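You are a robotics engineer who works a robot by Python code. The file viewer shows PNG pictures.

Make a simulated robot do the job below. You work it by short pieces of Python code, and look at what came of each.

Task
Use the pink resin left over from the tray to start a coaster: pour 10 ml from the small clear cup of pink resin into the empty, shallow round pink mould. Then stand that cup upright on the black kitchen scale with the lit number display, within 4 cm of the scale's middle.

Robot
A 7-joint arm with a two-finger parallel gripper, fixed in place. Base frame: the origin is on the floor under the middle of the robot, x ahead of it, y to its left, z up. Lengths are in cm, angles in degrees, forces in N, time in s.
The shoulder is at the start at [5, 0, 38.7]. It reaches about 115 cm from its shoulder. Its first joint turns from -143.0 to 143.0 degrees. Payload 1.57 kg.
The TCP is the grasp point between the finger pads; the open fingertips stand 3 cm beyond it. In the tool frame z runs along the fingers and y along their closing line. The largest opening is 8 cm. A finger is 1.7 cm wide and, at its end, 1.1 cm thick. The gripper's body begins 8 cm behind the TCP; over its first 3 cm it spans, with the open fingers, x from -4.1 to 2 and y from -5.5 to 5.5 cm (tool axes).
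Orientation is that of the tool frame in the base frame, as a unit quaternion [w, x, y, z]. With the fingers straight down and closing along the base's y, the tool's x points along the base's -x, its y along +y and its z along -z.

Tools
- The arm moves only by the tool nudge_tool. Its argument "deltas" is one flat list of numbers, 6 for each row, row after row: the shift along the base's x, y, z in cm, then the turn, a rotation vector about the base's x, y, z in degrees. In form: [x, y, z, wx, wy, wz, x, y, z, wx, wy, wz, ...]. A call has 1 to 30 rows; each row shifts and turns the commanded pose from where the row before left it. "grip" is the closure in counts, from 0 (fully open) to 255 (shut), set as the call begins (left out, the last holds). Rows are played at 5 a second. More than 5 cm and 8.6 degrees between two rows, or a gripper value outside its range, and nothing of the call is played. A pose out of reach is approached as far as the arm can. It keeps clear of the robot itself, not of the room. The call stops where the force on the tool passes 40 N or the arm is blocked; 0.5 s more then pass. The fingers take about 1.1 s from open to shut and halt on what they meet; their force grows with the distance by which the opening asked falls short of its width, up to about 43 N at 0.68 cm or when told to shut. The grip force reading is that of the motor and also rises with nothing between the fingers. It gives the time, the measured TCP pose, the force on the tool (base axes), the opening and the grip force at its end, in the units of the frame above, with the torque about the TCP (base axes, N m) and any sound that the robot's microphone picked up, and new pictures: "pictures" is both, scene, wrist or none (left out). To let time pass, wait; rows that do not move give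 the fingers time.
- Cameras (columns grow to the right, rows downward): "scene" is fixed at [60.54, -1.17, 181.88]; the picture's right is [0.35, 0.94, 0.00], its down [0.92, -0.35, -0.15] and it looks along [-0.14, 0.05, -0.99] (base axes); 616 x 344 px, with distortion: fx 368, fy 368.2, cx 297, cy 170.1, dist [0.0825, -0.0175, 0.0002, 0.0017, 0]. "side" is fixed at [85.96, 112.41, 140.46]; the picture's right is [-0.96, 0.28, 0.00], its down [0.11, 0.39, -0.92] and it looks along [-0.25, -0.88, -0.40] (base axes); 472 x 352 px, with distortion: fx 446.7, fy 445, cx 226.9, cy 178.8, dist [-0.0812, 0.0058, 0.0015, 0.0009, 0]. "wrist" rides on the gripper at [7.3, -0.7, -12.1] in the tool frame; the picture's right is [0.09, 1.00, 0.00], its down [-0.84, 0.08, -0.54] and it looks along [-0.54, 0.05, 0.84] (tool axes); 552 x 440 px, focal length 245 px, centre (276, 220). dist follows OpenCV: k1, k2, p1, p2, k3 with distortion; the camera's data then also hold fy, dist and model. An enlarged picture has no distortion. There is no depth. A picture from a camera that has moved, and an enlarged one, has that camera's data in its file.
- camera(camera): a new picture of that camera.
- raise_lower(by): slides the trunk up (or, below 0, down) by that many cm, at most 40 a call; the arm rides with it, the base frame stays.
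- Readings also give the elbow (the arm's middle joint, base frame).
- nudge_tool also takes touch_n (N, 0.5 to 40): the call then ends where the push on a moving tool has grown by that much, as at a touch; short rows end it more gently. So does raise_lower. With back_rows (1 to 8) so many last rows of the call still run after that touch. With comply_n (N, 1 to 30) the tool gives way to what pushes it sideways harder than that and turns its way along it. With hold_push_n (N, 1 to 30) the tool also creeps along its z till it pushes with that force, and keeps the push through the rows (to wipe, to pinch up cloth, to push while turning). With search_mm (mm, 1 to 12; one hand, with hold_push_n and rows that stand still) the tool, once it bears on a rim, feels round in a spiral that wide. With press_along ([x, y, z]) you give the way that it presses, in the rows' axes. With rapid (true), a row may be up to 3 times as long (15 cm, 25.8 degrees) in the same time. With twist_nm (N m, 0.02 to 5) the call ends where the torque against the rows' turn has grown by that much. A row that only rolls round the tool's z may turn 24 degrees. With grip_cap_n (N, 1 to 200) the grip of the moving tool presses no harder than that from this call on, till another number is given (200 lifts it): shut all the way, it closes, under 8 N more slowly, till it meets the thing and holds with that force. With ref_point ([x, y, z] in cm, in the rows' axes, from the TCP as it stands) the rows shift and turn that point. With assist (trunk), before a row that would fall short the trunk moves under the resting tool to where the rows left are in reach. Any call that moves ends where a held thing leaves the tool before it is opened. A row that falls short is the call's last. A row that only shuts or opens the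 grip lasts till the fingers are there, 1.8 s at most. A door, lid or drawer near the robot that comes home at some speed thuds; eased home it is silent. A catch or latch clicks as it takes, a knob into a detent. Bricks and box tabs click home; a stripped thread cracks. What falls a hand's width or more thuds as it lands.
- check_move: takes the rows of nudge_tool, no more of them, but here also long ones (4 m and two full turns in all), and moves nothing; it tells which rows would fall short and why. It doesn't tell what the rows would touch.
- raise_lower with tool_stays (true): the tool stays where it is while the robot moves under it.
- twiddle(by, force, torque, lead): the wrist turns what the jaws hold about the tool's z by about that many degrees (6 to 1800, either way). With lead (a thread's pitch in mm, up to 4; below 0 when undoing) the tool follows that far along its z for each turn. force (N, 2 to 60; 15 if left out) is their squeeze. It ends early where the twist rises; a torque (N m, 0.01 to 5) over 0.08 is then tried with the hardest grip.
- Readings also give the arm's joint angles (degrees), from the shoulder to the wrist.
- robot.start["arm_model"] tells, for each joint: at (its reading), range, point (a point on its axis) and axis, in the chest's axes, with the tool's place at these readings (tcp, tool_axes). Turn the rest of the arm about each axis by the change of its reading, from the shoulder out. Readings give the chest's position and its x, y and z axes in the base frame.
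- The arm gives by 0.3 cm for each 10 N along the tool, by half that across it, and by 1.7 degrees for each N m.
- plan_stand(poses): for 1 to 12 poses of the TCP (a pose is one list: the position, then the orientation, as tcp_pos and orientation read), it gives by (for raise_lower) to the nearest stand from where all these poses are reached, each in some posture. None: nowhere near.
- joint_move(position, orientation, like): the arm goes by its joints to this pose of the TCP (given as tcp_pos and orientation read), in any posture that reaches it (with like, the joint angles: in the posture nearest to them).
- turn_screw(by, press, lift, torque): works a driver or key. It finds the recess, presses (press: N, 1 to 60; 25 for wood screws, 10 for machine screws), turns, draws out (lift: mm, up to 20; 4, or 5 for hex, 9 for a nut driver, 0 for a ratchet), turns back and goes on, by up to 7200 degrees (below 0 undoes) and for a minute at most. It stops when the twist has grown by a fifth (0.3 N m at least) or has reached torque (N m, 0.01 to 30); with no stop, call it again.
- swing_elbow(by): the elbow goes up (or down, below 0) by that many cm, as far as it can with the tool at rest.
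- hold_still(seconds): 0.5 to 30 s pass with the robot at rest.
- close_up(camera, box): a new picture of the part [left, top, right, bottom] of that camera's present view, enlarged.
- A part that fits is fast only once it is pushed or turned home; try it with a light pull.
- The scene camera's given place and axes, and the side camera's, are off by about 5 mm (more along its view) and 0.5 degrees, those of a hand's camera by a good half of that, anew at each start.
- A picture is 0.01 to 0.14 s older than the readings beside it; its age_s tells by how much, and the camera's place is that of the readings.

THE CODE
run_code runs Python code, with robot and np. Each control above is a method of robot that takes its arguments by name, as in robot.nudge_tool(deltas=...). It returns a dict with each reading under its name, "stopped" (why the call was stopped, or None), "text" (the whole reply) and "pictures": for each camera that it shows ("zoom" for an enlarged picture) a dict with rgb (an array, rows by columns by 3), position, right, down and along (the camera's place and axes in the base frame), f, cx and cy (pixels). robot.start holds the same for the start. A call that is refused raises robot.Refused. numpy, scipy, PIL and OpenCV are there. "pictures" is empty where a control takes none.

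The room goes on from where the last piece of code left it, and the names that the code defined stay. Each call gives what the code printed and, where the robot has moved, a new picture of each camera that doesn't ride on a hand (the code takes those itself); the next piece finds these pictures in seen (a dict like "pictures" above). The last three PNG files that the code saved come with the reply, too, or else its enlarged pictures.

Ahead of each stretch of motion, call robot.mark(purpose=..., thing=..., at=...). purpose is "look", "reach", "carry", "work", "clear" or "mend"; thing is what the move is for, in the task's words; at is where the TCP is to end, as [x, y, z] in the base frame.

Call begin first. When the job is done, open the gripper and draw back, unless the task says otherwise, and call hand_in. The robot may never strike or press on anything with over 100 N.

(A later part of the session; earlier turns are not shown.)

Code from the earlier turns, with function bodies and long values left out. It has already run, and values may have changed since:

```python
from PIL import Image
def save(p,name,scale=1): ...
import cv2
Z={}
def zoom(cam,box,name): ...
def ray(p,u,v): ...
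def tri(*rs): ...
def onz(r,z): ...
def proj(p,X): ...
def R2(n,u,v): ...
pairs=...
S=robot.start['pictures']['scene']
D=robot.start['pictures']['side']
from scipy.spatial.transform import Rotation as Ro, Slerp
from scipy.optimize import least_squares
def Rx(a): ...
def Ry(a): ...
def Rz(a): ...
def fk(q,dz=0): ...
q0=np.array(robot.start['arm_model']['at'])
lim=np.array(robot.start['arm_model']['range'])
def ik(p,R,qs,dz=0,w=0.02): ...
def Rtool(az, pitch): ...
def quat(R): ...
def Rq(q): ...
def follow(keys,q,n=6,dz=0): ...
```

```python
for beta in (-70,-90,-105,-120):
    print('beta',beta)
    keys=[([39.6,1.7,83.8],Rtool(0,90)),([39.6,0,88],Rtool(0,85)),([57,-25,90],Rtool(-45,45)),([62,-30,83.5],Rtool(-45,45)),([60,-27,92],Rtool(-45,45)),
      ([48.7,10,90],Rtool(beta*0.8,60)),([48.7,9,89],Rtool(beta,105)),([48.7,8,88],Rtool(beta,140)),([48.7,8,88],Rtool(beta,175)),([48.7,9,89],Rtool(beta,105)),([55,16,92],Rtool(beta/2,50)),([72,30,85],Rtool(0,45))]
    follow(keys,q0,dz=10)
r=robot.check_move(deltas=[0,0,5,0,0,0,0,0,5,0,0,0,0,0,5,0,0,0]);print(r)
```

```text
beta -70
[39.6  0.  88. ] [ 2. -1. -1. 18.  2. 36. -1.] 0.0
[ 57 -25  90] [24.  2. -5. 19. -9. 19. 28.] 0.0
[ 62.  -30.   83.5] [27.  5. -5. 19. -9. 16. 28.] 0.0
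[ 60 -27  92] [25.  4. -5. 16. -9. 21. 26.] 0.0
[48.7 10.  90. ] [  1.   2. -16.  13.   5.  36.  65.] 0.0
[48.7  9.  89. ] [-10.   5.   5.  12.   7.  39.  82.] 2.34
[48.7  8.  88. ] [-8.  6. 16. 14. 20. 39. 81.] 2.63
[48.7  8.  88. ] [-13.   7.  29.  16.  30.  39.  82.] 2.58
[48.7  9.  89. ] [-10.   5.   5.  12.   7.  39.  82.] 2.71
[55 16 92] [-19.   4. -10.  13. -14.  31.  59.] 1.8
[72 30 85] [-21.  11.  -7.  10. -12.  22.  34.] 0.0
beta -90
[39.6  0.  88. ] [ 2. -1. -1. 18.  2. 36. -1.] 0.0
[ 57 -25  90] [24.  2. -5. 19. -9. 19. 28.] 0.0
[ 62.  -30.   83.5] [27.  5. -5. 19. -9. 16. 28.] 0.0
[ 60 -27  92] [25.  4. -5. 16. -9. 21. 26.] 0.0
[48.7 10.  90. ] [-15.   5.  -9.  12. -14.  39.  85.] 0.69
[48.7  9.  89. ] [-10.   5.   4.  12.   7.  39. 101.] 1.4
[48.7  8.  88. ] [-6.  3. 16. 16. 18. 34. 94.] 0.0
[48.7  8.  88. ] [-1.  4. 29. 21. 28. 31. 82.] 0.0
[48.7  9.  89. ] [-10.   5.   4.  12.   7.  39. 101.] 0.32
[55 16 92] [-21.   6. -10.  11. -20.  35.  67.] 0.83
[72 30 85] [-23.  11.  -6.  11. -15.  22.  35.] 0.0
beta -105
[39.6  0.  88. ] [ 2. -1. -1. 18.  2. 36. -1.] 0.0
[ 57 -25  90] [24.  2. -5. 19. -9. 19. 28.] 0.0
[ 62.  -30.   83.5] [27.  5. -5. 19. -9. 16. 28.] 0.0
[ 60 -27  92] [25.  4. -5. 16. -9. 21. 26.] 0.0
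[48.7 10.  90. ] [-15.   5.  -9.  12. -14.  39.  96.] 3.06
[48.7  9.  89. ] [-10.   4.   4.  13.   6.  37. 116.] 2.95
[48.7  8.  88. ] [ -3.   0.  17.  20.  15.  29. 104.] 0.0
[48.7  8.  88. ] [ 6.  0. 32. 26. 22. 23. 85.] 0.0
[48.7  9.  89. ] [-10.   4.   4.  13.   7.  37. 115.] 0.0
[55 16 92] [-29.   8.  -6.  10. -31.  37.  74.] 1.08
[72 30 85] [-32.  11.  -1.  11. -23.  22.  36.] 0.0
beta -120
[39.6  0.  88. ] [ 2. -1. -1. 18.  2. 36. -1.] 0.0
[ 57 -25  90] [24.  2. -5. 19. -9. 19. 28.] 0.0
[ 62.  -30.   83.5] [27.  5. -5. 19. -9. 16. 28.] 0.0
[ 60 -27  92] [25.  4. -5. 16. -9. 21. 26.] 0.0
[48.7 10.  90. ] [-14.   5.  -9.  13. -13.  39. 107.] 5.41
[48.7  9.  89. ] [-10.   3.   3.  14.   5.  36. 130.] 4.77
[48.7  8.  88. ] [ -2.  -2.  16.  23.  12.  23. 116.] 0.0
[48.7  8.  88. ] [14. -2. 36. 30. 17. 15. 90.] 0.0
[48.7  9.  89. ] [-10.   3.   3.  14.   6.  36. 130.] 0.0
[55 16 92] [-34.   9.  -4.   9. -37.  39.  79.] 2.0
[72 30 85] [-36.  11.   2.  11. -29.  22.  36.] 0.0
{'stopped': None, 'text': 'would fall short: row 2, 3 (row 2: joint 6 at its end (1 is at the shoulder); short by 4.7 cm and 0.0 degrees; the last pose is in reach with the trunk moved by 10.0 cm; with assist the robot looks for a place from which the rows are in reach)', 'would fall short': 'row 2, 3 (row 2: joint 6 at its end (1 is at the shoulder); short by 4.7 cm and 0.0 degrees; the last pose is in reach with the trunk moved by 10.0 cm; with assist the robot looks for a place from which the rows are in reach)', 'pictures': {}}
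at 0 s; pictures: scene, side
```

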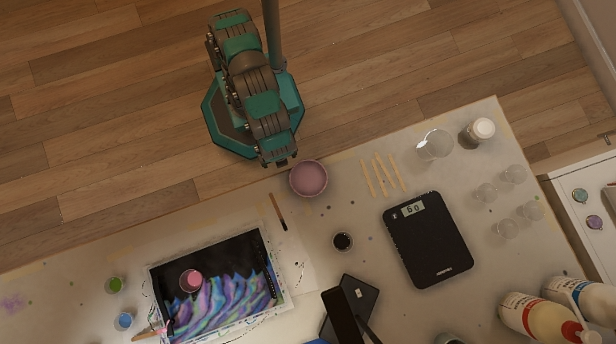

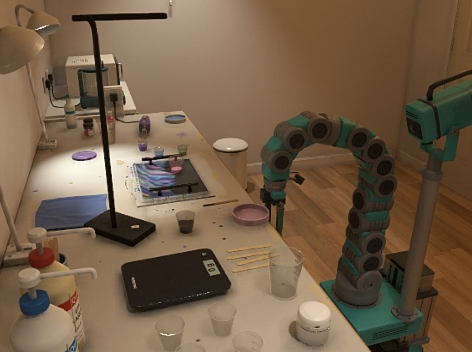

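```python
TH=45;H0=2.25;DG=1.7;HC=4.9;RR=2.78;RB=1.78
Rct=Rtool(0,TH);pct=np.array([0,0,H0])-DG*Rct[:,2]
def box(x,y,z,s=0.3):
    g=np.meshgrid(*[np.linspace(a,b,max(2,int(abs(b-a)/s)+1)) for a,b in (x,y,z)]);return np.stack([a.ravel() for a in g],1)
def fingers(w):
    return np.vstack([box((-.85,.85),(s*w/2,s*(w/2+t)),zz) for s in(1,-1) for t,zz in ((1.1,(0.5,3)),(1.7,(-8,0.5)))])
BODY=np.vstack([box((-4.1,2),(-5.5,5.5),(-12,-8),1),box((5,10),(-3.5,2.5),(-15,-11),1),box((-4.5,4.5),(-4.5,4.5),(-26,-12),1)])
def pourpose(al,beta,psi,lip):
    Rc=Rz(beta)@Ry(al)@Rz(-psi)
    l=np.array([RR*np.cos(np.radians(psi)),RR*np.sin(np.radians(psi)),HC])
    pc=np.array(lip)-Rc@l
    return pc+Rc@pct,Rc@Rct
qg=np.array([25,4,-5,16,-9,21,26.])
for psi,b0,b1 in [(0,-60,-100),(-30,-70,-115),(-45,-85,-115),(-45,-90,-90),(-45,-100,-100),(-60,-90,-90),(-60,-100,-115),(-60,-110,-110),(-75,-100,-100),(-90,-100,-100)]:
    print('psi',psi,b0,b1);q=qg
    for al in (0,30,60,90,110,130):
        lip=[48.7,7.5,np.interp(al,[0,60,90],[88.5,85,84.5])]
        p,R=pourpose(al,b0+(b1-b0)*al/130,psi,lip)
        q,e=ik(p,R,q,10.2);q,e=ik(p,R,q,10.2)
        F=fingers(4.7)@R.T+p;B=BODY@R.T+p
        m=F[:,2]<lip[2]+.2
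        ds=np.linalg.norm(F[m,:2]-lip[:2],axis=1).min() if m.any() else 9
        print(' ',al,p.round(1),R[:,2].round(2),q.round(0),'err %.1f stream %.1f fing %.1f body %.1f'%(e,ds,F[:,2].min(),B[:,2].min()))
```

```text
psi 0 -60 -100
  0 [46.7 10.9 87.1] [ 0.35 -0.61 -0.71] [ -4.  -0. -23.  17.   5.  32.  73.] err 0.0 stream 2.7 fing 84.3 body 87.8
  30 [47.2 11.4 87.5] [ 0.09 -0.24 -0.97] [  1.   4. -12.  12.  11.  39.  80.] err 0.0 stream 3.5 fing 84.4 body 94.7
  60 [48.1 10.7 87.7] [-0.05  0.25 -0.97] [-12.   5.   4.  12.   7.  39.  92.] err 0.3 stream 3.9 fing 84.6 body 94.4
  90 [48.6  8.9 88.5] [-0.03  0.71 -0.71] [-7.  4. 14. 15. 18. 36. 94.] err 0.0 stream 9.0 fing 85.8 body 91.2
  110 [48.7  7.5 88.7] [ 0.06  0.9  -0.42] [-1.  3. 21. 19. 24. 32. 90.] err 0.0 stream 9.0 fing 86.7 body 88.4
  130 [48.4  6.1 88.5] [ 0.17  0.98 -0.09] [ 7.  2. 29. 24. 28. 27. 82.] err 0.0 stream 9.0 fing 87.4 body 85.0
psi -30 -70 -115
  0 [46.8 10.9 87.1] [ 0.54 -0.45 -0.71] [-12.  -3. -22.  21.   7.  25.  56.] err 0.0 stream 1.3 fing 84.3 body 87.8
  30 [47.4 11.4 87.4] [ 0.38 -0.12 -0.92] [ -2.  -1. -12.  19.  15.  29.  64.] err 0.0 stream 2.2 fing 83.5 body 92.8
  60 [48.1 10.7 87.6] [ 0.36  0.3  -0.88] [ 5. -2. -4. 21. 27. 27. 69.] err 0.0 stream 2.9 fing 83.3 body 91.5
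  90 [48.4  9.  88.3] [ 0.48  0.63 -0.61] [13. -3.  4. 26. 41. 22. 65.] err 0.0 stream 3.4 fing 84.2 body 88.0
  110 [48.1  7.7 88.6] [ 0.61  0.72 -0.33] [21. -4. 12. 31. 53. 18. 54.] err 0.0 stream 9.0 fing 85.3 body 85.3
  130 [47.6  6.5 88.4] [ 0.72  0.7  -0.01] [34. -4. 19. 36. 74. 17. 28.] err 0.0 stream 9.0 fing 86.0 body 82.6
psi -45 -85 -115
  0 [47.5 11.  87.1] [ 0.54 -0.45 -0.71] [-11.  -3. -21.  21.   7.  25.  56.] err 0.0 stream 0.6 fing 84.3 body 87.8
  30 [48.  11.4 87.3] [ 0.5  -0.1  -0.86] [ -4.  -3. -13.  21.  17.  25.  62.] err 0.0 stream 1.5 fing 83.2 body 91.5
  60 [48.3 10.7 87.4] [ 0.55  0.28 -0.79] [ 2. -5. -5. 25. 30. 21. 63.] err 0.0 stream 2.4 fing 82.9 body 90.0
  90 [48.3  9.1 88.1] [ 0.67  0.54 -0.5 ] [11. -6.  7. 30. 44. 15. 53.] err 0.0 stream 2.7 fing 83.8 body 86.2
  110 [47.9  7.9 88.4] [ 0.76  0.61 -0.23] [21. -7. 18. 34. 59. 11. 33.] err 0.0 stream 9.0 fing 84.8 body 83.7
  130 [47.4  6.7 88.2] [0.82 0.57 0.07] [33. -6. 10. 37. 95. 20. 12.] err 2.7 stream 9.0 fing 84.7 body 80.1
psi -45 -90 -90
  0 [47.8 11.1 87.1] [ 0.5  -0.5  -0.71] [ -9.  -2. -22.  20.   6.  27.  60.] err 0.0 stream 0.6 fing 84.3 body 87.8
  30 [47.8 11.4 87.3] [ 0.5  -0.08 -0.86] [ -4.  -3. -12.  21.  17.  25.  60.] err 0.0 stream 1.5 fing 83.2 body 91.5
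  60 [47.8 10.6 87.4] [ 0.5   0.36 -0.79] [ 3. -4. -1. 24. 28. 22. 54.] err 0.0 stream 2.4 fing 82.9 body 90.0
  90 [47.8  8.9 88.1] [ 0.5   0.71 -0.5 ] [13. -4. 11. 28. 39. 20. 44.] err 0.0 stream 2.7 fing 83.8 body 86.2
  110 [47.8  7.6 88.4] [ 0.5   0.84 -0.23] [21. -2. 18. 30. 46. 20. 35.] err 0.0 stream 9.0 fing 84.8 body 83.7
  130 [47.8  6.3 88.2] [0.5  0.86 0.07] [29. -0. 25. 33. 53. 20. 25.] err 0.0 stream 9.0 fing 84.7 body 80.1
psi -45 -100 -100
  0 [48.5 11.2 87.1] [ 0.41 -0.58 -0.71] [ -5.  -0. -23.  17.   5.  31.  69.] err 0.0 stream 0.6 fing 84.3 body 87.8
  30 [48.5 11.5 87.3] [ 0.48 -0.17 -0.86] [ -3.  -2. -15.  20.  17.  26.  70.] err 0.0 stream 1.5 fing 83.2 body 91.5
  60 [48.4 10.7 87.4] [ 0.56  0.27 -0.79] [ 2. -5. -5. 25. 29. 21. 64.] err 0.0 stream 2.4 fing 82.9 body 90.0
  90 [48.1  9.1 88.1] [ 0.62  0.61 -0.5 ] [12. -5.  9. 29. 42. 17. 49.] err 0.0 stream 2.7 fing 83.8 body 86.2
  110 [47.9  7.8 88.4] [ 0.64  0.74 -0.23] [22. -5. 19. 32. 51. 15. 35.] err 0.0 stream 9.0 fing 84.8 body 83.7
  130 [47.7  6.4 88.2] [0.64 0.76 0.07] [34. -2. 27. 36. 61. 16. 18.] err 0.0 stream 9.0 fing 84.7 body 80.1
psi -60 -90 -90
  0 [47.7 10.9 87.1] [ 0.61 -0.35 -0.71] [-14.  -4. -19.  23.   6.  22.  47.] err 0.0 stream 0.1 fing 84.3 body 87.8
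  30 [47.7 11.2 87.2] [ 0.61  0.05 -0.79] [-8. -5. -9. 25. 16. 19. 46.] err 0.0 stream 0.8 fing 83.0 body 90.0
  60 [47.7 10.4 87.2] [ 0.61  0.44 -0.66] [ 1. -6.  4. 28. 26. 16. 39.] err 0.0 stream 1.9 fing 82.6 body 88.3
  90 [47.7  8.9 87.9] [ 0.61  0.71 -0.35] [15. -5. 18. 31. 36. 14. 27.] err 0.0 stream 2.1 fing 83.5 body 84.5
  110 [47.7  7.7 88.2] [ 0.61  0.79 -0.09] [25. -3. 27. 33. 44. 14. 17.] err 0.0 stream 2.4 fing 84.3 body 82.1
  130 [47.7  6.4 88. ] [0.61 0.77 0.18] [35.  0. 35. 37. 52. 14.  4.] err 0.0 stream 2.7 fing 83.2 body 77.0
psi -60 -100 -115
  0 [48.3 11.  87.1] [ 0.54 -0.45 -0.71] [-10.  -2. -21.  21.   6.  25.  56.] err 0.0 stream 0.1 fing 84.3 body 87.8
  30 [48.5 11.3 87.2] [ 0.61 -0.1  -0.79] [ -7.  -4. -14.  23.  18.  21.  60.] err 0.0 stream 0.8 fing 83.0 body 90.0
  60 [48.6 10.6 87.2] [ 0.71  0.24 -0.66] [-3. -7. -5. 28. 31. 14. 57.] err 0.0 stream 1.9 fing 82.6 body 88.3
  90 [48.2  9.2 87.9] [ 0.82  0.45 -0.35] [ 6. -9. 14. 34. 37.  5. 44.] err 0.0 stream 2.1 fing 83.5 body 84.5
  110 [47.8  8.1 88.2] [ 0.87  0.49 -0.09] [ 21.  -9.   6.  37. 103.  15.  -4.] err 1.1 stream 2.4 fing 84.3 body 82.1
  130 [47.3  7.  88. ] [0.88 0.44 0.18] [ 27.  -6.  10.  37. 106.  17.  -4.] err 6.5 stream 2.7 fing 83.2 body 77.0
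psi -60 -110 -110
  0 [48.9 11.  87.1] [ 0.45 -0.54 -0.71] [ -6.  -1. -22.  18.   5.  29.  65.] err 0.0 stream 0.1 fing 84.3 body 87.8
  30 [49.  11.3 87.2] [ 0.59 -0.16 -0.79] [ -6.  -4. -16.  23.  18.  22.  68.] err 0.0 stream 0.8 fing 83.0 body 90.0
  60 [48.7 10.6 87.2] [ 0.72  0.2  -0.66] [-4. -7. -7. 28. 31. 14. 62.] err 0.0 stream 1.9 fing 82.6 body 88.3
  90 [48.2  9.2 87.9] [ 0.82  0.46 -0.35] [ 6. -9. 15. 34. 35.  5. 46.] err 0.0 stream 2.1 fing 83.5 body 84.5
  110 [47.8  8.  88.2] [ 0.84  0.53 -0.09] [24. -8.  7. 37. 99. 16. -4.] err 0.6 stream 2.4 fing 84.3 body 82.1
  130 [47.4  6.9 88. ] [0.84 0.51 0.18] [32. -5. 11. 37. 99. 20. -4.] err 5.4 stream 2.7 fing 83.2 body 77.0
psi -75 -100 -100
  0 [48.1 10.7 87.1] [ 0.64 -0.3  -0.71] [-15.  -4. -17.  24.   5.  21.  42.] err 0.0 stream 0.1 fing 84.3 body 87.8
  30 [48.1 11.1 87. ] [ 0.71  0.07 -0.7 ] [-11.  -6.  -8.  27.  16.  15.  43.] err 0.0 stream 0.5 fing 82.8 body 87.9
  60 [48.  10.5 87. ] [ 0.76  0.39 -0.51] [-2. -8.  7. 32. 23.  8. 34.] err 0.0 stream 1.3 fing 82.4 body 86.1
  90 [47.8  9.1 87.6] [ 0.8   0.58 -0.18] [20. -7. 31. 36. 22.  3. 21.] err 0.0 stream 1.6 fing 83.4 body 83.0
  110 [47.6  8.  87.9] [0.8  0.6  0.07] [ 30.  -6.  10.  37.  96.  20. -22.] err 2.6 stream 1.7 fing 83.3 body 80.1
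  130 [47.4  6.8 87.8] [0.79 0.53 0.31] [ 34.  -2.  15.  37.  96.  23. -22.] err 6.5 stream 1.8 fing 81.8 body 73.6
psi -90 -100 -100
  0 [48.  10.4 87.1] [ 0.7  -0.12 -0.71] [-17.  -5. -11.  26.   2.  17.  28.] err 0.0 stream 0.1 fing 84.3 body 87.8
  30 [48.1 10.8 86.9] [ 0.76  0.23 -0.61] [-11.  -8.  -1.  30.  10.  10.  27.] err 0.0 stream 0.1 fing 82.8 body 85.7
  60 [48.  10.3 86.7] [ 0.8   0.48 -0.35] [ 5. -8. 19. 34. 11.  4. 19.] err 0.0 stream 0.5 fing 82.3 body 84.0
  90 [47.8  9.1 87.3] [ 0.82  0.57 -0.  ] [ 25.  -7.   8.  37.  99.  18. -44.] err 2.3 stream 1.0 fing 83.2 body 81.8
  110 [47.6  8.1 87.6] [0.81 0.53 0.24] [ 30.  -4.  13.  37.  99.  20. -43.] err 6.2 stream 1.1 fing 81.7 body 76.0
  130 [47.4  7.  87.6] [0.79 0.41 0.45] [ 30.   1.  19.  37.  98.  23. -47.] err 9.9 stream 1.1 fing 80.4 body 70.3
at 0 s; pictures: none, as the robot has not moved
```

```python
zoom('side',[160,152,192,176],'cup_d2')
zoom('scene',[167,266,217,294],'cup_s2')
zoom('side',[125,125,225,215],'tray_d')
```

```text
cup_d2 (351, 472, 3) {'position': array([ 85.96, 112.41, 140.46]), 'right': array([-0.9607,  0.2777,  0.    ]), 'down': array([ 0.1119,  0.3871, -0.9152]), 'along': array([-0.2542, -0.8792, -0.4029]), 'f': 6495.9, 'cx': 977.8, 'cy': 392.2, 'age_s': 0.09}
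cup_s2 (346, 616, 3) {'position': array([ 60.54,  -1.17, 181.88]), 'right': array([0.3525, 0.9358, 0.    ]), 'down': array([ 0.9245, -0.3482, -0.1549]), 'along': array([-0.1449,  0.0546, -0.9879]), 'f': 4580.7, 'cx': 1599.3, 'cy': -1177.2, 'age_s': 0.067}
tray_d (351, 472, 3) {'position': array([ 85.96, 112.41, 140.46]), 'right': array([-0.9607,  0.2777,  0.    ]), 'down': array([ 0.1119,  0.3871, -0.9152]), 'along': array([-0.2542, -0.8792, -0.4029]), 'f': 1724.4, 'cx': 437.5, 'cy': 209.8, 'age_s': 0.09}
at 0 s; pictures: cup_d2.png, cup_s2.png, tray_d.png
```

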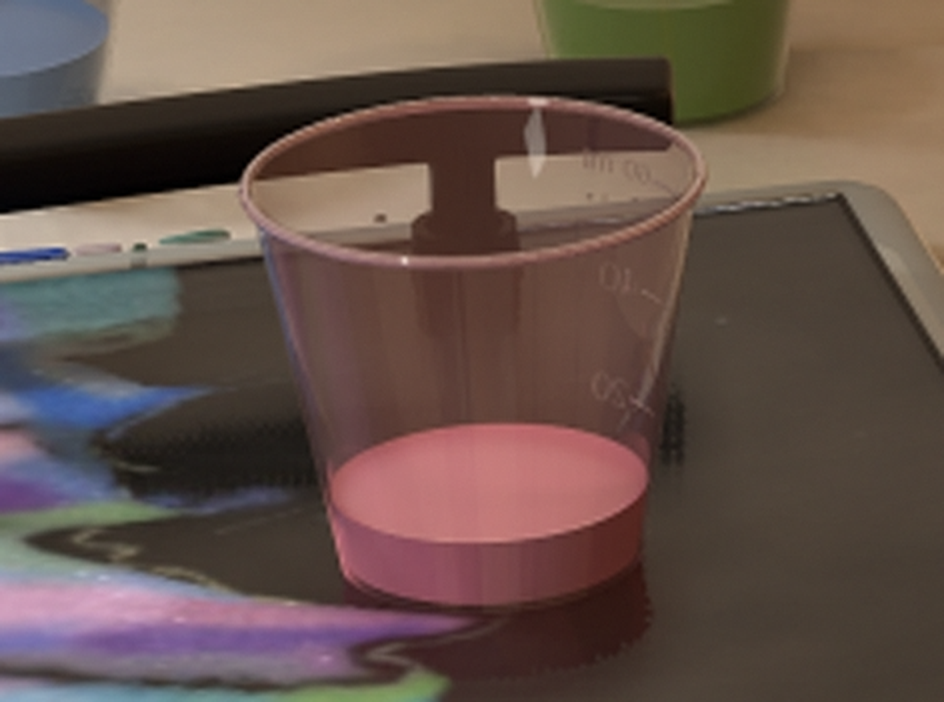

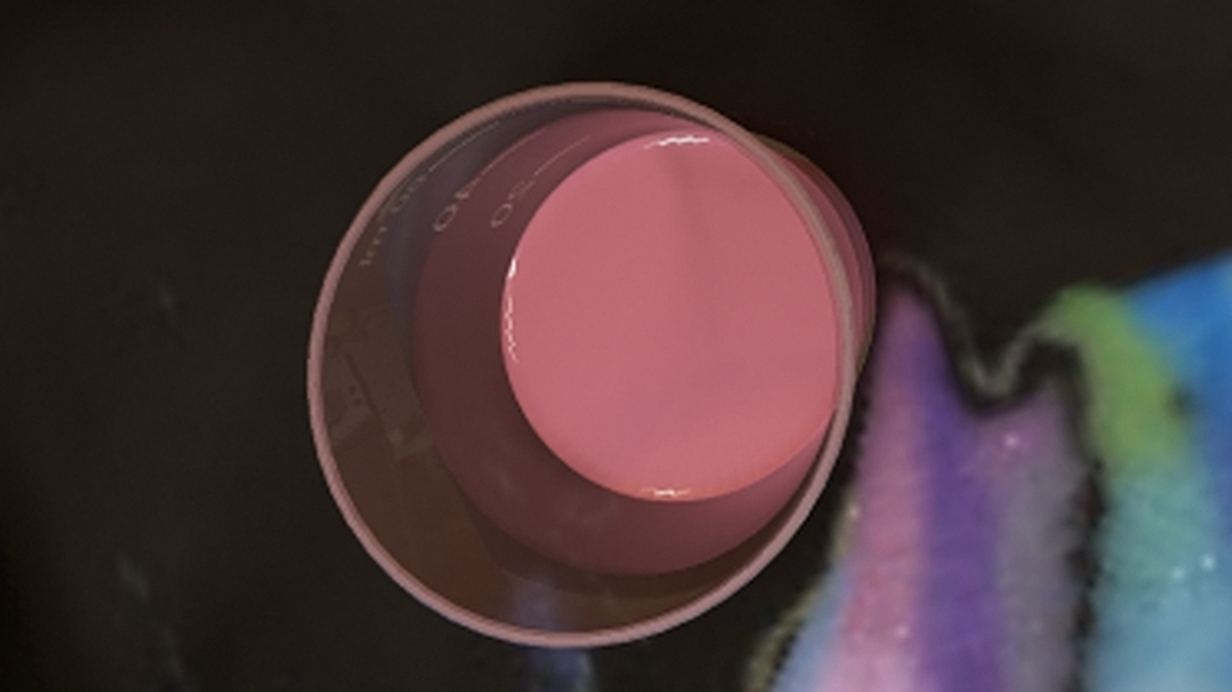

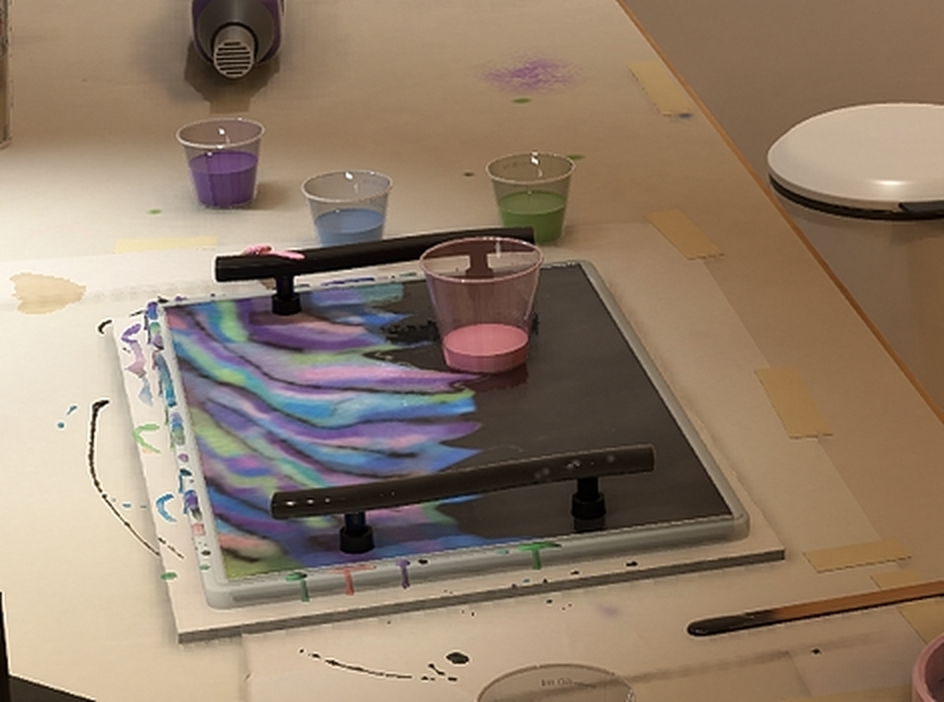

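```python
last=robot.start
def cur(): return np.array(last['tcp_pos'],float),Rq(last['orientation'])
def ease(t): return t*t*(3-2*t)
def bez(P,t):
    P=[np.array(p,float) for p in P]
    while len(P)>1: P=[a*(1-t)+b*t for a,b in zip(P[:-1],P[1:])]
    return P[0]
def rows(poses,start=None):
    p,R=start or cur();out=[]
    for a,B in poses:
        out.append(np.r_[a-p,np.degrees(Ro.from_matrix(B@R.T).as_rotvec())]);p,R=a,B
    return np.array(out)
def slerp(A,B,t): return Slerp([0,1],Ro.from_matrix([A,B]))(np.clip(t,0,1)).as_matrix()
def chk(poses):
    d=rows(poses);print('rows',len(d),'max step',np.linalg.norm(d[:,:3],axis=1).max().round(2),np.linalg.norm(d[:,3:],axis=1).max().round(2))
    r=robot.check_move(deltas=[float(x) for x in d.ravel()]);print(r['text']);return r
def go(poses,**k):
    global last
    d=rows(poses)
    last=robot.nudge_tool(deltas=[float(x) for x in d.ravel()],**k);print(last['text']);return last
CUP=np.array([63.06,-30.75,80.1]);AZ=-40
Rg=Rz(AZ)@Rct;pg=CUP+Rz(AZ)@pct;ppre=pg-7.5*Rg[:,2]
print(pg,ppre)
robot.mark(purpose='reach',thing='small clear cup of pink resin',at=[float(x) for x in pg])
last=robot.raise_lower(by=10);print(last['text'])
p0,R0=cur();N=14
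path=[(bez([p0,p0+[0,-4,8],ppre-6*Rg[:,2],ppre],ease(t)),slerp(R0,Rg,ease(min(1,t*1.05)))) for t in np.arange(1,N+1)/N]
q=q0
for p,R in path:
    F=np.vstack([fingers(8),BODY])@R.T+p;m=F[:,0]>43
    q,e=ik(p,R,q,10)
    print(p.round(1),F[m,2].min().round(1),q.round(0),round(e,2))
c=chk(path);print(c)
```

```text
[ 62.13915213 -29.97731689  83.55208153] [ 58.07658797 -26.56842081  88.85538239]
time: 1.7
tcp_pos: [39.58, 1.61, 83.6]
orientation: [0.0, 0.0, 1.0, -0.001]
wrist_force: [0.0, -0.9, 0.1]
wrist_torque: [0.03, 0.02, -0.02]
width: 8.01
grasp_force: 0.1
joint angles: [0.0, -1.0, -1.4, 19.4, 2.9, 35.1, 0.7]
elbow: [15.69, 1.28, 109.95]
trunk travel left (down, up): [-20.7, 0.3]
chest position: [0.02, 0.1, 57.26]
chest axes: [[1.0, 0.0, -0.0004], [0.0, 1.0, -0.0011], [0.0004, 0.0011, 1.0]]
[39.6  1.4 83.9] 92.0 [ 0. -1. -2. 19.  3. 35.  1.] 0.0
[39.7  0.8 84.9] 93.0 [ 1. -1. -2. 19.  2. 35.  2.] 0.0
[40.2 -0.5 86.2] 94.3 [ 2. -2. -2. 19.  2. 35.  3.] 0.0
[41.2 -2.5 87.6] 84.5 [ 4. -2. -2. 19.  0. 34.  4.] 0.0
[42.8 -5.4 89. ] 85.5 [ 7. -2. -2. 18. -1. 33.  5.] 0.0
[45.  -9.  90.1] 86.6 [10. -1. -1. 18. -3. 31.  5.] 0.0
[ 47.6 -13.   90.8] 87.4 [14. -1. -1. 18. -5. 29.  7.] 0.0
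[ 50.3 -16.9  91.2] 87.8 [17.  0. -1. 18. -7. 27.  8.] 0.0
[ 52.9 -20.3  91.1] 87.9 [19.  1. -1. 18. -8. 25. 11.] 0.0
[ 54.9 -23.   90.7] 87.6 [21.  1. -1. 18. -9. 22. 14.] 0.0
[ 56.5 -24.9  90.1] 87.2 [22.  2. -2. 19. -9. 20. 17.] 0.0
[ 57.4 -25.9  89.5] 86.7 [23.  2. -2. 19. -9. 19. 20.] 0.0
[ 57.9 -26.4  89. ] 86.3 [ 24.   2.  -3.  19. -10.  18.  21.] 0.0
[ 58.1 -26.6  88.9] 86.1 [ 24.   2.  -3.  20. -10.  18.  22.] 0.0
rows 14 max step 4.78 6.67
every row is in reach
{'stopped': None, 'text': 'every row is in reach', 'every row is in reach': '', 'pictures': {}}
at 2 s; pictures: scene, side
```

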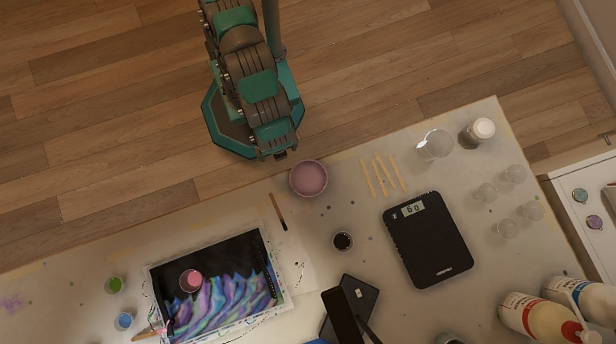

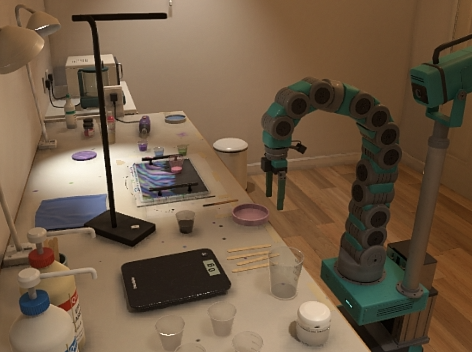

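```python
zoom('side',[240,150,320,215],'hand_d1');pose1=cur()
r=go(path,grip=0,pictures='wrist')
W1=r['pictures']['wrist'];pose2=cur();save(W1,'w1.png',2)
print({a:b for a,b in W1.items() if a!='rgb'})
zoom('side',[155,115,235,180],'hand_d2')
```

```text
hand_d1 (351, 472, 3) {'position': array([ 85.96, 112.41, 140.46]), 'right': array([-0.9607,  0.2777,  0.    ]), 'down': array([ 0.1119,  0.3871, -0.9152]), 'along': array([-0.2542, -0.8792, -0.4029]), 'f': 2394.1, 'cx': -49.4, 'cy': 155.6, 'age_s': 0.078}
time: 5.5
tcp_pos: [58.18, -26.57, 89.01]
orientation: [0.358, 0.318, 0.868, -0.131]
wrist_force: [0.5, 0.3, 0.5]
wrist_torque: [-0.02, 0.0, 0.05]
width: 8.01
grasp_force: 0.0
joint angles: [24.9, 2.1, -3.2, 19.3, -8.0, 17.8, 20.7]
elbow: [22.39, -4.92, 107.52]
joints allow a turn about the tool's z of: [180.0, -210.0]
trunk travel left (down, up): [-20.7, 0.3]
chest position: [0.06, 0.06, 57.26]
chest axes: [[1.0, 0.0, -0.001], [0.0, 1.0, -0.0004], [0.001, 0.0004, 1.0]]
{'position': array([ 47.17, -18.32,  92.34]), 'right': array([ 0.5917,  0.8036, -0.0647]), 'down': array([ 0.2102, -0.0762,  0.9747]), 'along': array([ 0.7783, -0.5903, -0.2139]), 'f': 244.9, 'cx': 276.0, 'cy': 220.0, 'age_s': 0.026}
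hand_d2 (351, 472, 3) {'position': array([ 85.96, 112.41, 140.46]), 'right': array([-0.9607,  0.2777,  0.    ]), 'down': array([ 0.1119,  0.3871, -0.9152]), 'along': array([-0.2542, -0.8792, -0.4029]), 'f': 2390.9, 'cx': 407.6, 'cy': 344.3, 'age_s': 0.073}
at 6 s; pictures: scene, side, hand_d1.png, w1.png, hand_d2.png
```

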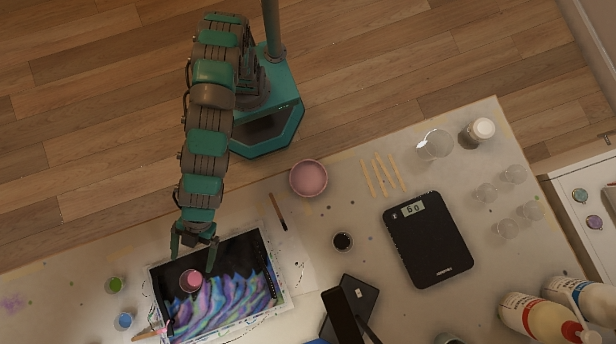

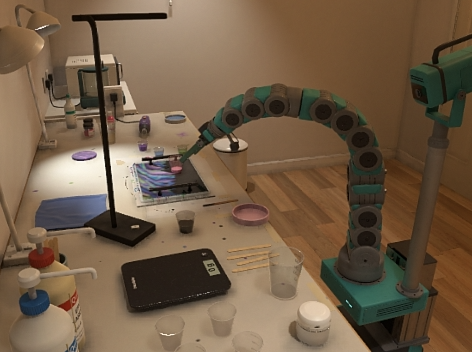

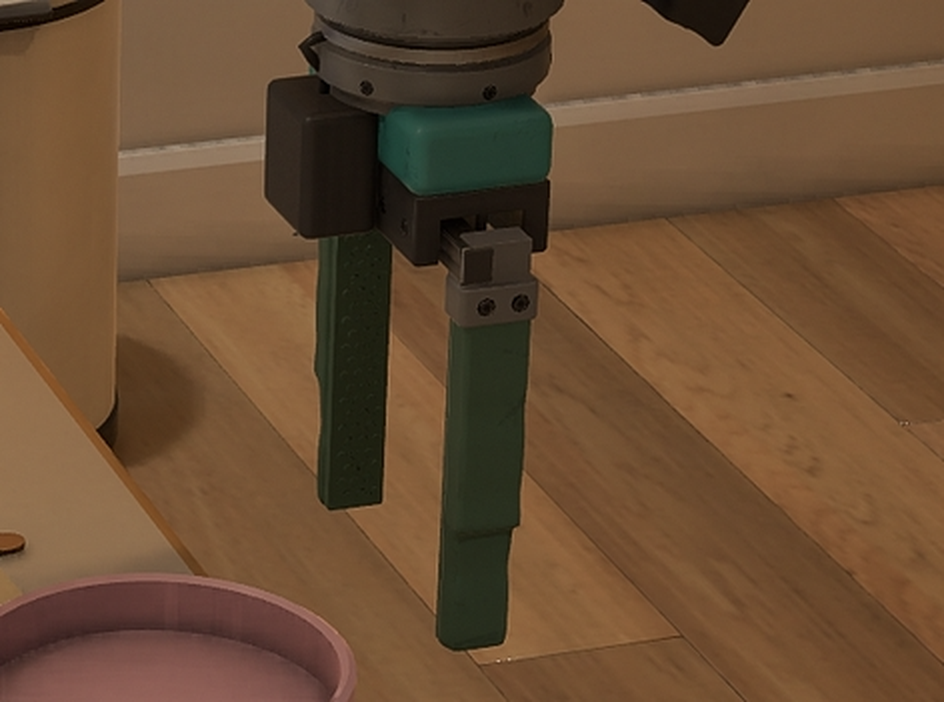

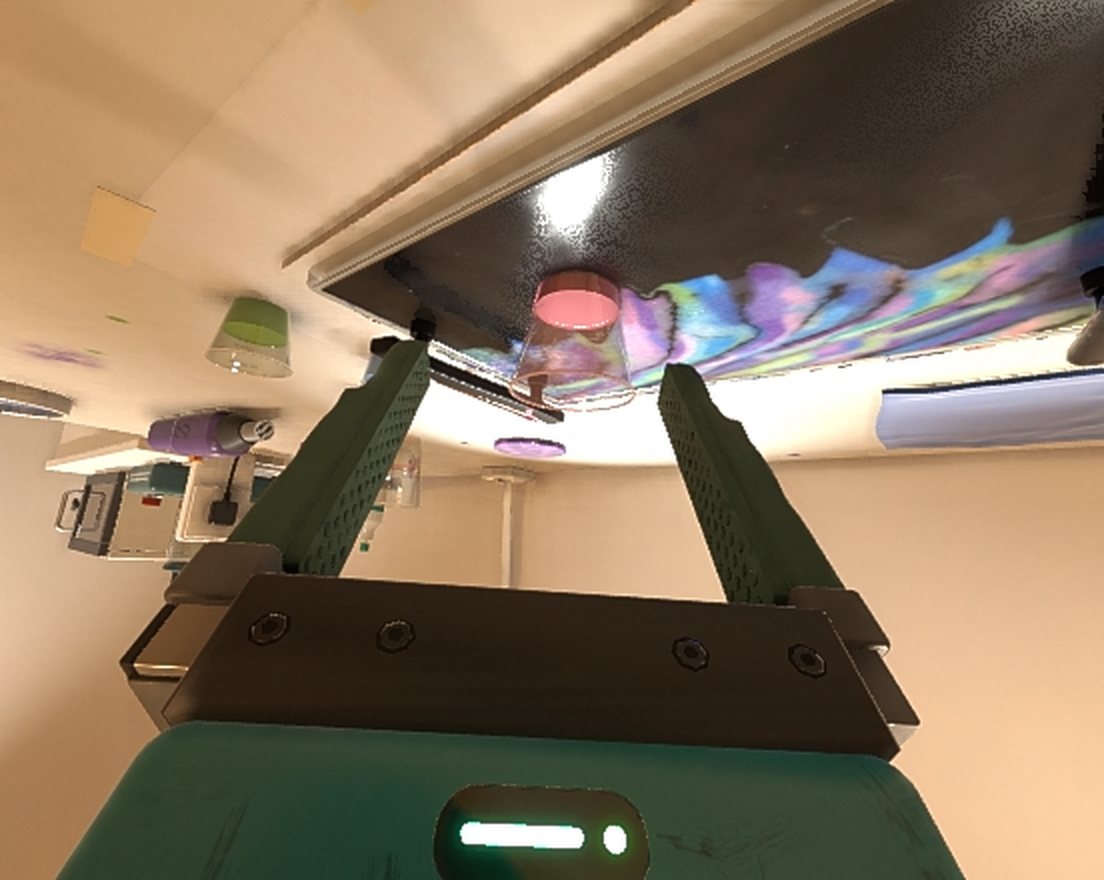

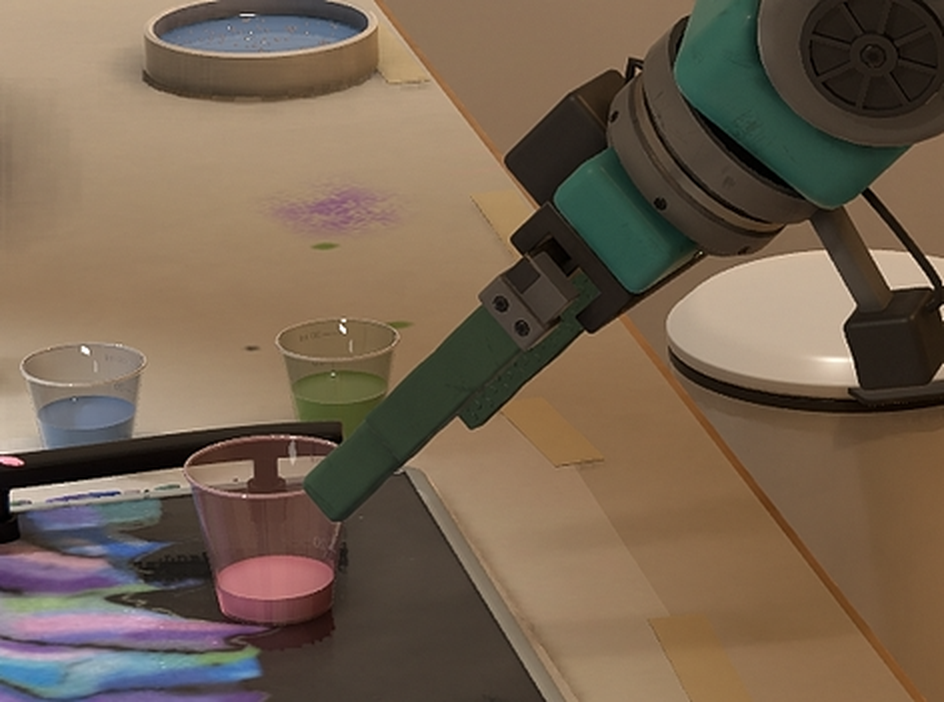

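```python
def circ(c,r,R=np.eye(3),n=60):
    a=np.linspace(0,2*np.pi,n);return np.array(c)+np.c_[r*np.cos(a),r*np.sin(a),0*a]@R.T
def tips(pose,w=8.01):
    p,R=pose
    return [np.array([[-.85,s*w/2,3],[.85,s*w/2,3],[.85,s*(w/2+1.1),3],[-.85,s*(w/2+1.1),3],[-.85,s*w/2,3],[-.85,s*w/2,-3],[.85,s*w/2,-3],[.85,s*w/2,3]])@R.T+p for s in(1,-1)]
def overlay(p,lines,name,sc=2):
    im=cv2.resize(np.asarray(p['rgb']).astype(np.uint8),None,fx=sc,fy=sc,interpolation=cv2.INTER_CUBIC)
    for L in lines: cv2.polylines(im,[np.int32(proj(p,L)*sc*16)],False,(0,255,255),1,cv2.LINE_AA,4)
    Image.fromarray(im).save(name)
zoom('wrist',[185,110,365,230],'w1z');zoom('scene',[145,235,250,297],'hand_s2')
L=tips(pose2)+[circ(CUP+[0,0,4.87],2.78),circ(CUP+[0,0,1.0],1.9),circ(CUP,1.78)]
overlay(Z['w1z'],L,'o1.png');overlay(Z['hand_s2'],L,'o2.png');overlay(Z['hand_d2'],L,'o3.png')
```

```text
w1z (440, 552, 3) {'position': array([ 47.17, -18.32,  92.34]), 'right': array([ 0.5917,  0.8036, -0.0647]), 'down': array([ 0.2102, -0.0762,  0.9747]), 'along': array([ 0.7783, -0.5903, -0.2139]), 'f': 751.0, 'cx': 279.1, 'cy': 373.3, 'age_s': 0.026}
hand_s2 (346, 616, 3) {'position': array([ 60.54,  -1.17, 181.88]), 'right': array([0.3525, 0.9358, 0.    ]), 'down': array([ 0.9245, -0.3482, -0.1549]), 'along': array([-0.1449,  0.0546, -0.9879]), 'f': 2071.4, 'cx': 861.3, 'cy': -360.0, 'age_s': 0.05}
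at 6 s; pictures: o1.png, o2.png, o3.png
```

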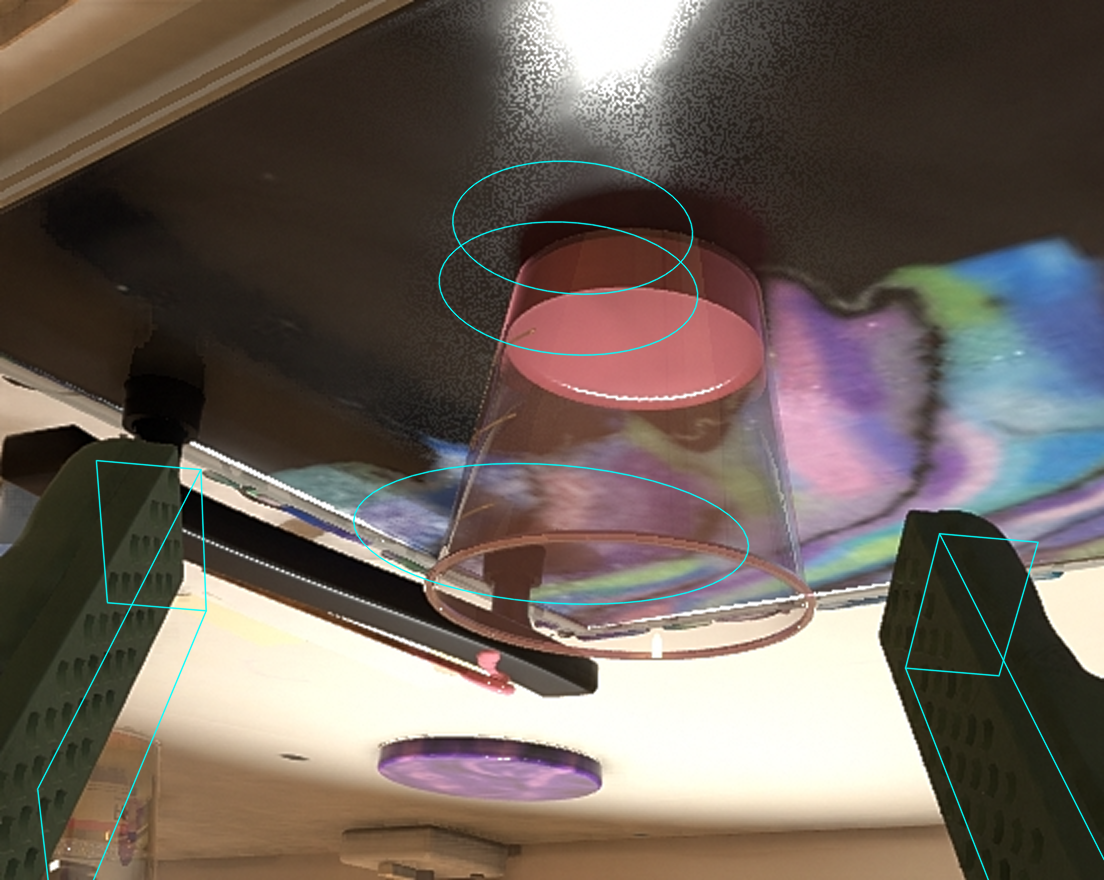

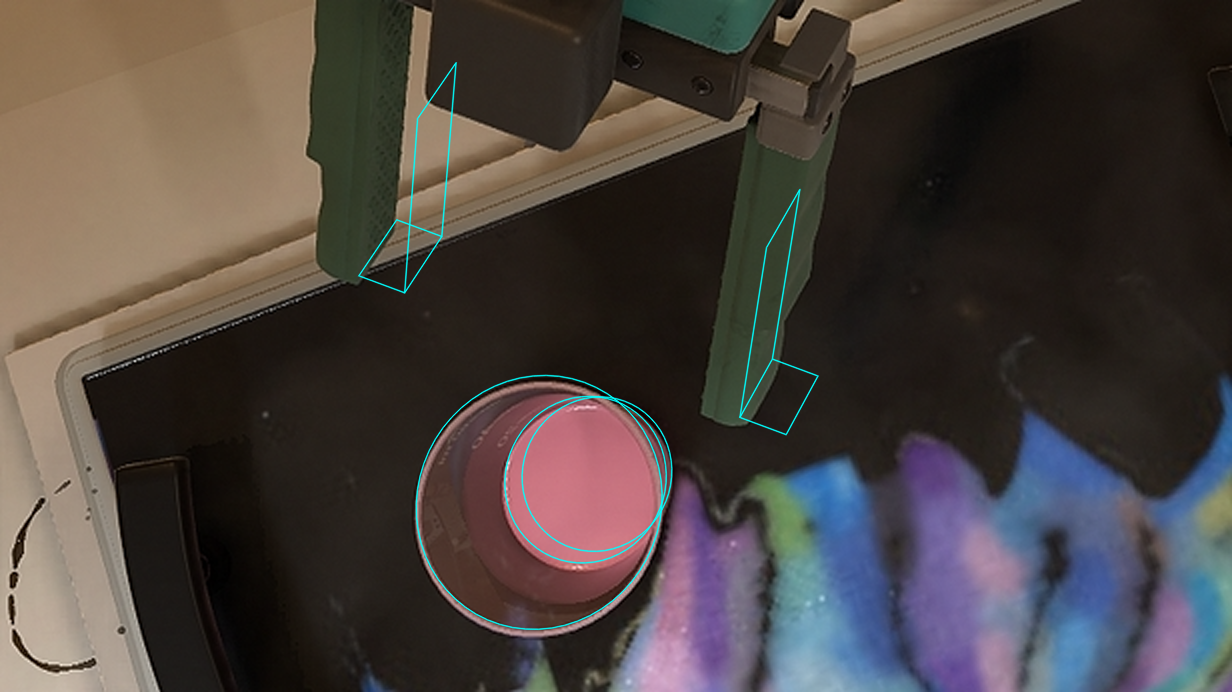

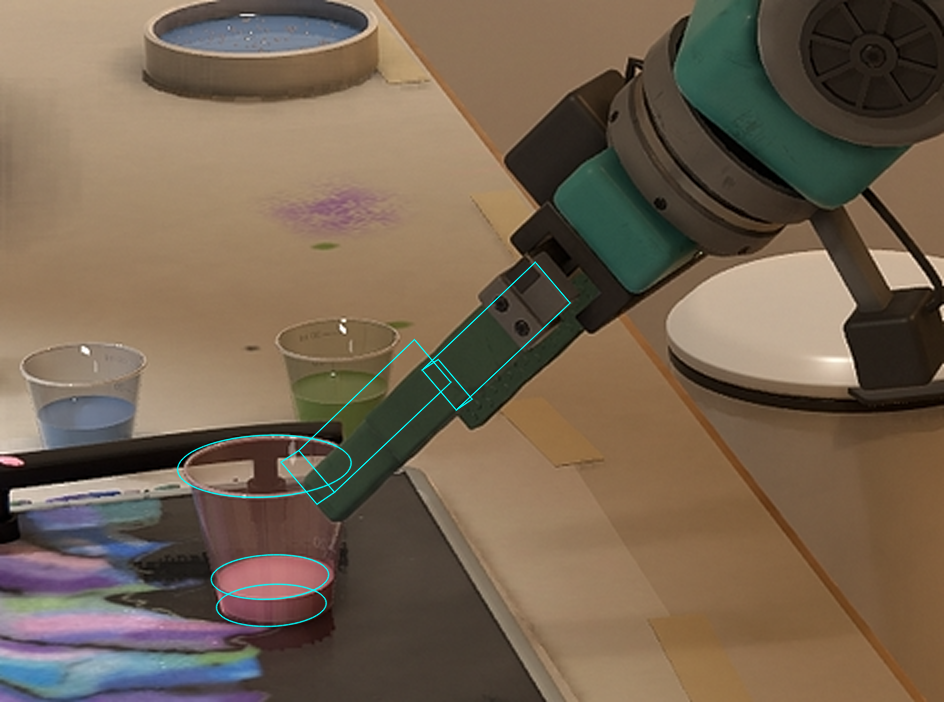

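```python
camof=lambda n:'wrist' if n.startswith('w') else ('scene' if '_s' in n else 'side')
def corr(p,c):
    B=np.array([p['right'],p['down'],p['along']]).T
    B2=B@Ro.from_rotvec(np.radians(c[3:6])).as_matrix()
    o=dict(p);o.update(position=np.array(p['position'])+B@c[:3],right=B2[:,0],down=B2[:,1],along=B2[:,2]);return o
pose0=(np.array(robot.start['tcp_pos']),Rq(robot.start['orientation']))
T=lambda pose,x,y,z=3:pose[0]+pose[1]@np.array([x,y,z])
a=.8
known=[('w1z',T(pose2,a,-4),178,444),('w1z',T(pose2,-a,-4),183,585),('w1z',T(pose2,a,4),908,510),('w1z',T(pose2,-a,4),879,638),
('hand_s2',T(pose2,-a,-4),360,284),('hand_s2',T(pose2,a,-4),394,232),('hand_s2',T(pose2,-a,4),701,412),('hand_s2',T(pose2,-a,5.1),746,428),
('hand_d2',T(pose2,-a,5.1),300,484),('hand_d2',T(pose2,a,5.1),335,524),('hand_d2',T(pose2,a,-4),472,430),
('hand_d1',T(pose1,-a,-4),330,509),('hand_d1',T(pose1,a,-4),383,503),('hand_d1',T(pose1,-a,5.1),447,651),('hand_d1',T(pose1,a,5.1),505,644),
('mould_s',T(pose0,-a,-4.55),104,234),('mould_s',T(pose0,-a,4.55),435,116)]
Z['w1']=W1
free={k:list(v) for k,v in pairs.items() if not k.startswith('cup') and k not in('handle end','mould rim')}
free['tray corner'].append(('w1',321,289))
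free['green spot']=[('hand_d2',324,246),('w1',117,319)]
Z['full_s']=S
free['green spot'].append(('full_s',179/1.25-1,709/1.25-1))
names=list(free)
X0=np.array([tri(*[R2(*o) for o in free[k]])[0] for k in names])
bb=[('w1z','rim',425,817,532,659),('w1z','liq',505,765,288,410),('w1z','bot',None,None,229,None),
('cup_s2','rim',307,858,82,648),('cup_s2','liq',501,None,126,502),('cup_s2','bot',None,877,None,None),('cup_d2','rim',239,709,96,268),('cup_d2','liq',331,649,423,543),('cup_d2','bot',339,642,None,608),
('mould_s','m',374,822,None,573),('mould_d','m',189,771,203,478),('mould_d','mb',None,None,None,568)]
def res(v,verbose=False):
    C=dict(scene=v[0:6],side=v[6:12],wrist=v[12:18]);cx,cy,zb,zl,zr,rb,rl,rr,mx,my,mz,mr,mzb=v[18:31];X=v[31:].reshape(-1,3)
    P={n:corr(p,C[camof(n)]) for n,p in Z.items()}
    o=[C['scene']/[.5,.5,1,.5,.5,.5],C['side']/[.5,.5,1,.5,.5,.5],C['wrist']/[.3,.3,.5,.3,.3,.3]]
    sc=lambda n,X:((X-P[n]['position'])@P[n]['along'])/P[n]['f']
    for n,Xk,u,w in known: o.append((proj(P[n],Xk)[0]-[u/2,w/2])*sc(n,Xk)/0.08)
    for k,Xk in zip(names,X):
        for n,u,w in free[k]: o.append((proj(P[n],Xk)[0]-[u/2,w/2])*sc(n,Xk)/0.08)
    cs=dict(rim=([cx,cy,zr],rr,.07),liq=([cx,cy,zl],rl,0),bot=([cx,cy,zb],rb,0),m=([mx,my,mz],mr,0),mb=([mx,my,mzb],mr,0))
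    for n,k,*b in bb:
        c,r,t=cs[k];uv=proj(P[n],circ(c,r,n=240));s=sc(n,np.array(c))
        pr=[uv[:,0].min()-t/s,uv[:,0].max()+t/s,uv[:,1].min()-t/s,uv[:,1].max()+t/s]
        o.append(np.array([(x-y/2)*s/0.04 for x,y in zip(pr,b) if y is not None]))
    if verbose: print([np.round(x,1).tolist() for x in o])
    return np.concatenate(o)
v0=np.r_[np.zeros(18),63,-30.7,80.1,81.1,85,1.78,1.9,2.7,48.7,6.6,81,5.3,79,X0.ravel()]
sol=least_squares(res,v0);v=sol.x;res(v,True)
sd=np.sqrt(np.diag(np.linalg.inv(sol.jac.T@sol.jac)))
print(v[:18].reshape(3,6).round(2));print(v[18:31].round(2),sd[18:31].round(2))
for k,x,s in zip(names,v[31:].reshape(-1,3),sd[31:].reshape(-1,3)): print(k,x.round(2),s.round(2))
CC=dict(scene=v[0:6],side=v[6:12],wrist=v[12:18])
```

```text
[[1.5, -0.1, -0.3, 0.1, 0.1, -1.0], [-1.5, -4.7, -1.6, -1.4, 0.3, 1.2], [0.1, -0.4, -0.8, -4.4, 3.8, -8.2], [1.3, -0.9], [0.6, -2.4], [-0.4, 3.2], [-1.5, 2.4], [0.7, -0.4], [1.2, -0.5], [-1.6, -0.7], [-1.3, -0.3], [-1.0, 0.9], [-1.4, 0.5], [-2.2, -1.2], [-0.1, 0.3], [-0.6, -0.2], [1.2, 1.2], [0.0, 0.8], [1.2, -2.1], [-1.7, -1.4], [0.2, 1.2], [1.2, -0.0], [0.2, 1.5], [1.5, -0.1], [0.2, 1.4], [1.5, -0.1], [0.2, 1.7], [1.7, -0.1], [0.2, 1.5], [1.5, -0.0], [0.2, 1.6], [1.7, 0.0], [0.3, 1.6], [1.7, 0.1], [0.1, 1.1], [1.1, -0.1], [1.6, -0.2], [-2.8, -5.4], [-0.2, -4.9], [19.2, 9.4], [0.4, 8.5], [0.1, 13.8], [-2.4, -1.4, -0.3, 0.2], [1.6, 2.1, -1.0, -1.2], [-0.6], [0.3, -0.9, -1.9, -2.6], [0.4, -1.6, -2.6], [-0.3], [-2.4, -2.7, -1.4, 1.3], [-2.1, -1.8, -2.3, -0.9], [-0.9, -0.8, -0.4], [-0.2, 0.0, -1.5], [-0.8, -0.7, -1.1, 1.2], [0.0]]
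[[ 0.74 -0.03 -0.28  0.06  0.06 -0.48]
 [-0.75 -2.33 -1.59 -0.7   0.14  0.58]
 [ 0.02 -0.11 -0.4  -1.32  1.13 -2.45]]
[ 63.61 -29.5   81.48  82.37  86.19   1.81   1.9    2.69  49.2    7.37
  82.1    5.32  80.32] [0.03 0.04 0.05 0.05 0.04 0.02 0.02 0.01 0.05 0.06 0.06 0.02 0.08]
T [66.96 25.19 82.72] [0.09 0.11 0.13]
disp1 [65.61 27.6  82.49] [0.09 0.11 0.14]
disp2 [65.32 33.58 82.51] [0.1  0.11 0.14]
disp3 [67.67 33.63 82.53] [0.1  0.11 0.14]
disp4 [67.99 27.7  82.53] [0.09 0.11 0.14]
blue spot [70.24 17.37 80.56] [0.08 0.1  0.13]
purple spot [75.22 13.55 80.53] [0.08 0.11 0.14]
black spot [59.58 16.49 80.42] [0.08 0.1  0.12]
tray corner [ 57.31 -39.91  81.72] [0.06 0.11 0.09]
green spot [ 54.55 -59.15  82.08] [0.08 0.19 0.13]
at 6 s; pictures: none, as the robot has not moved
```

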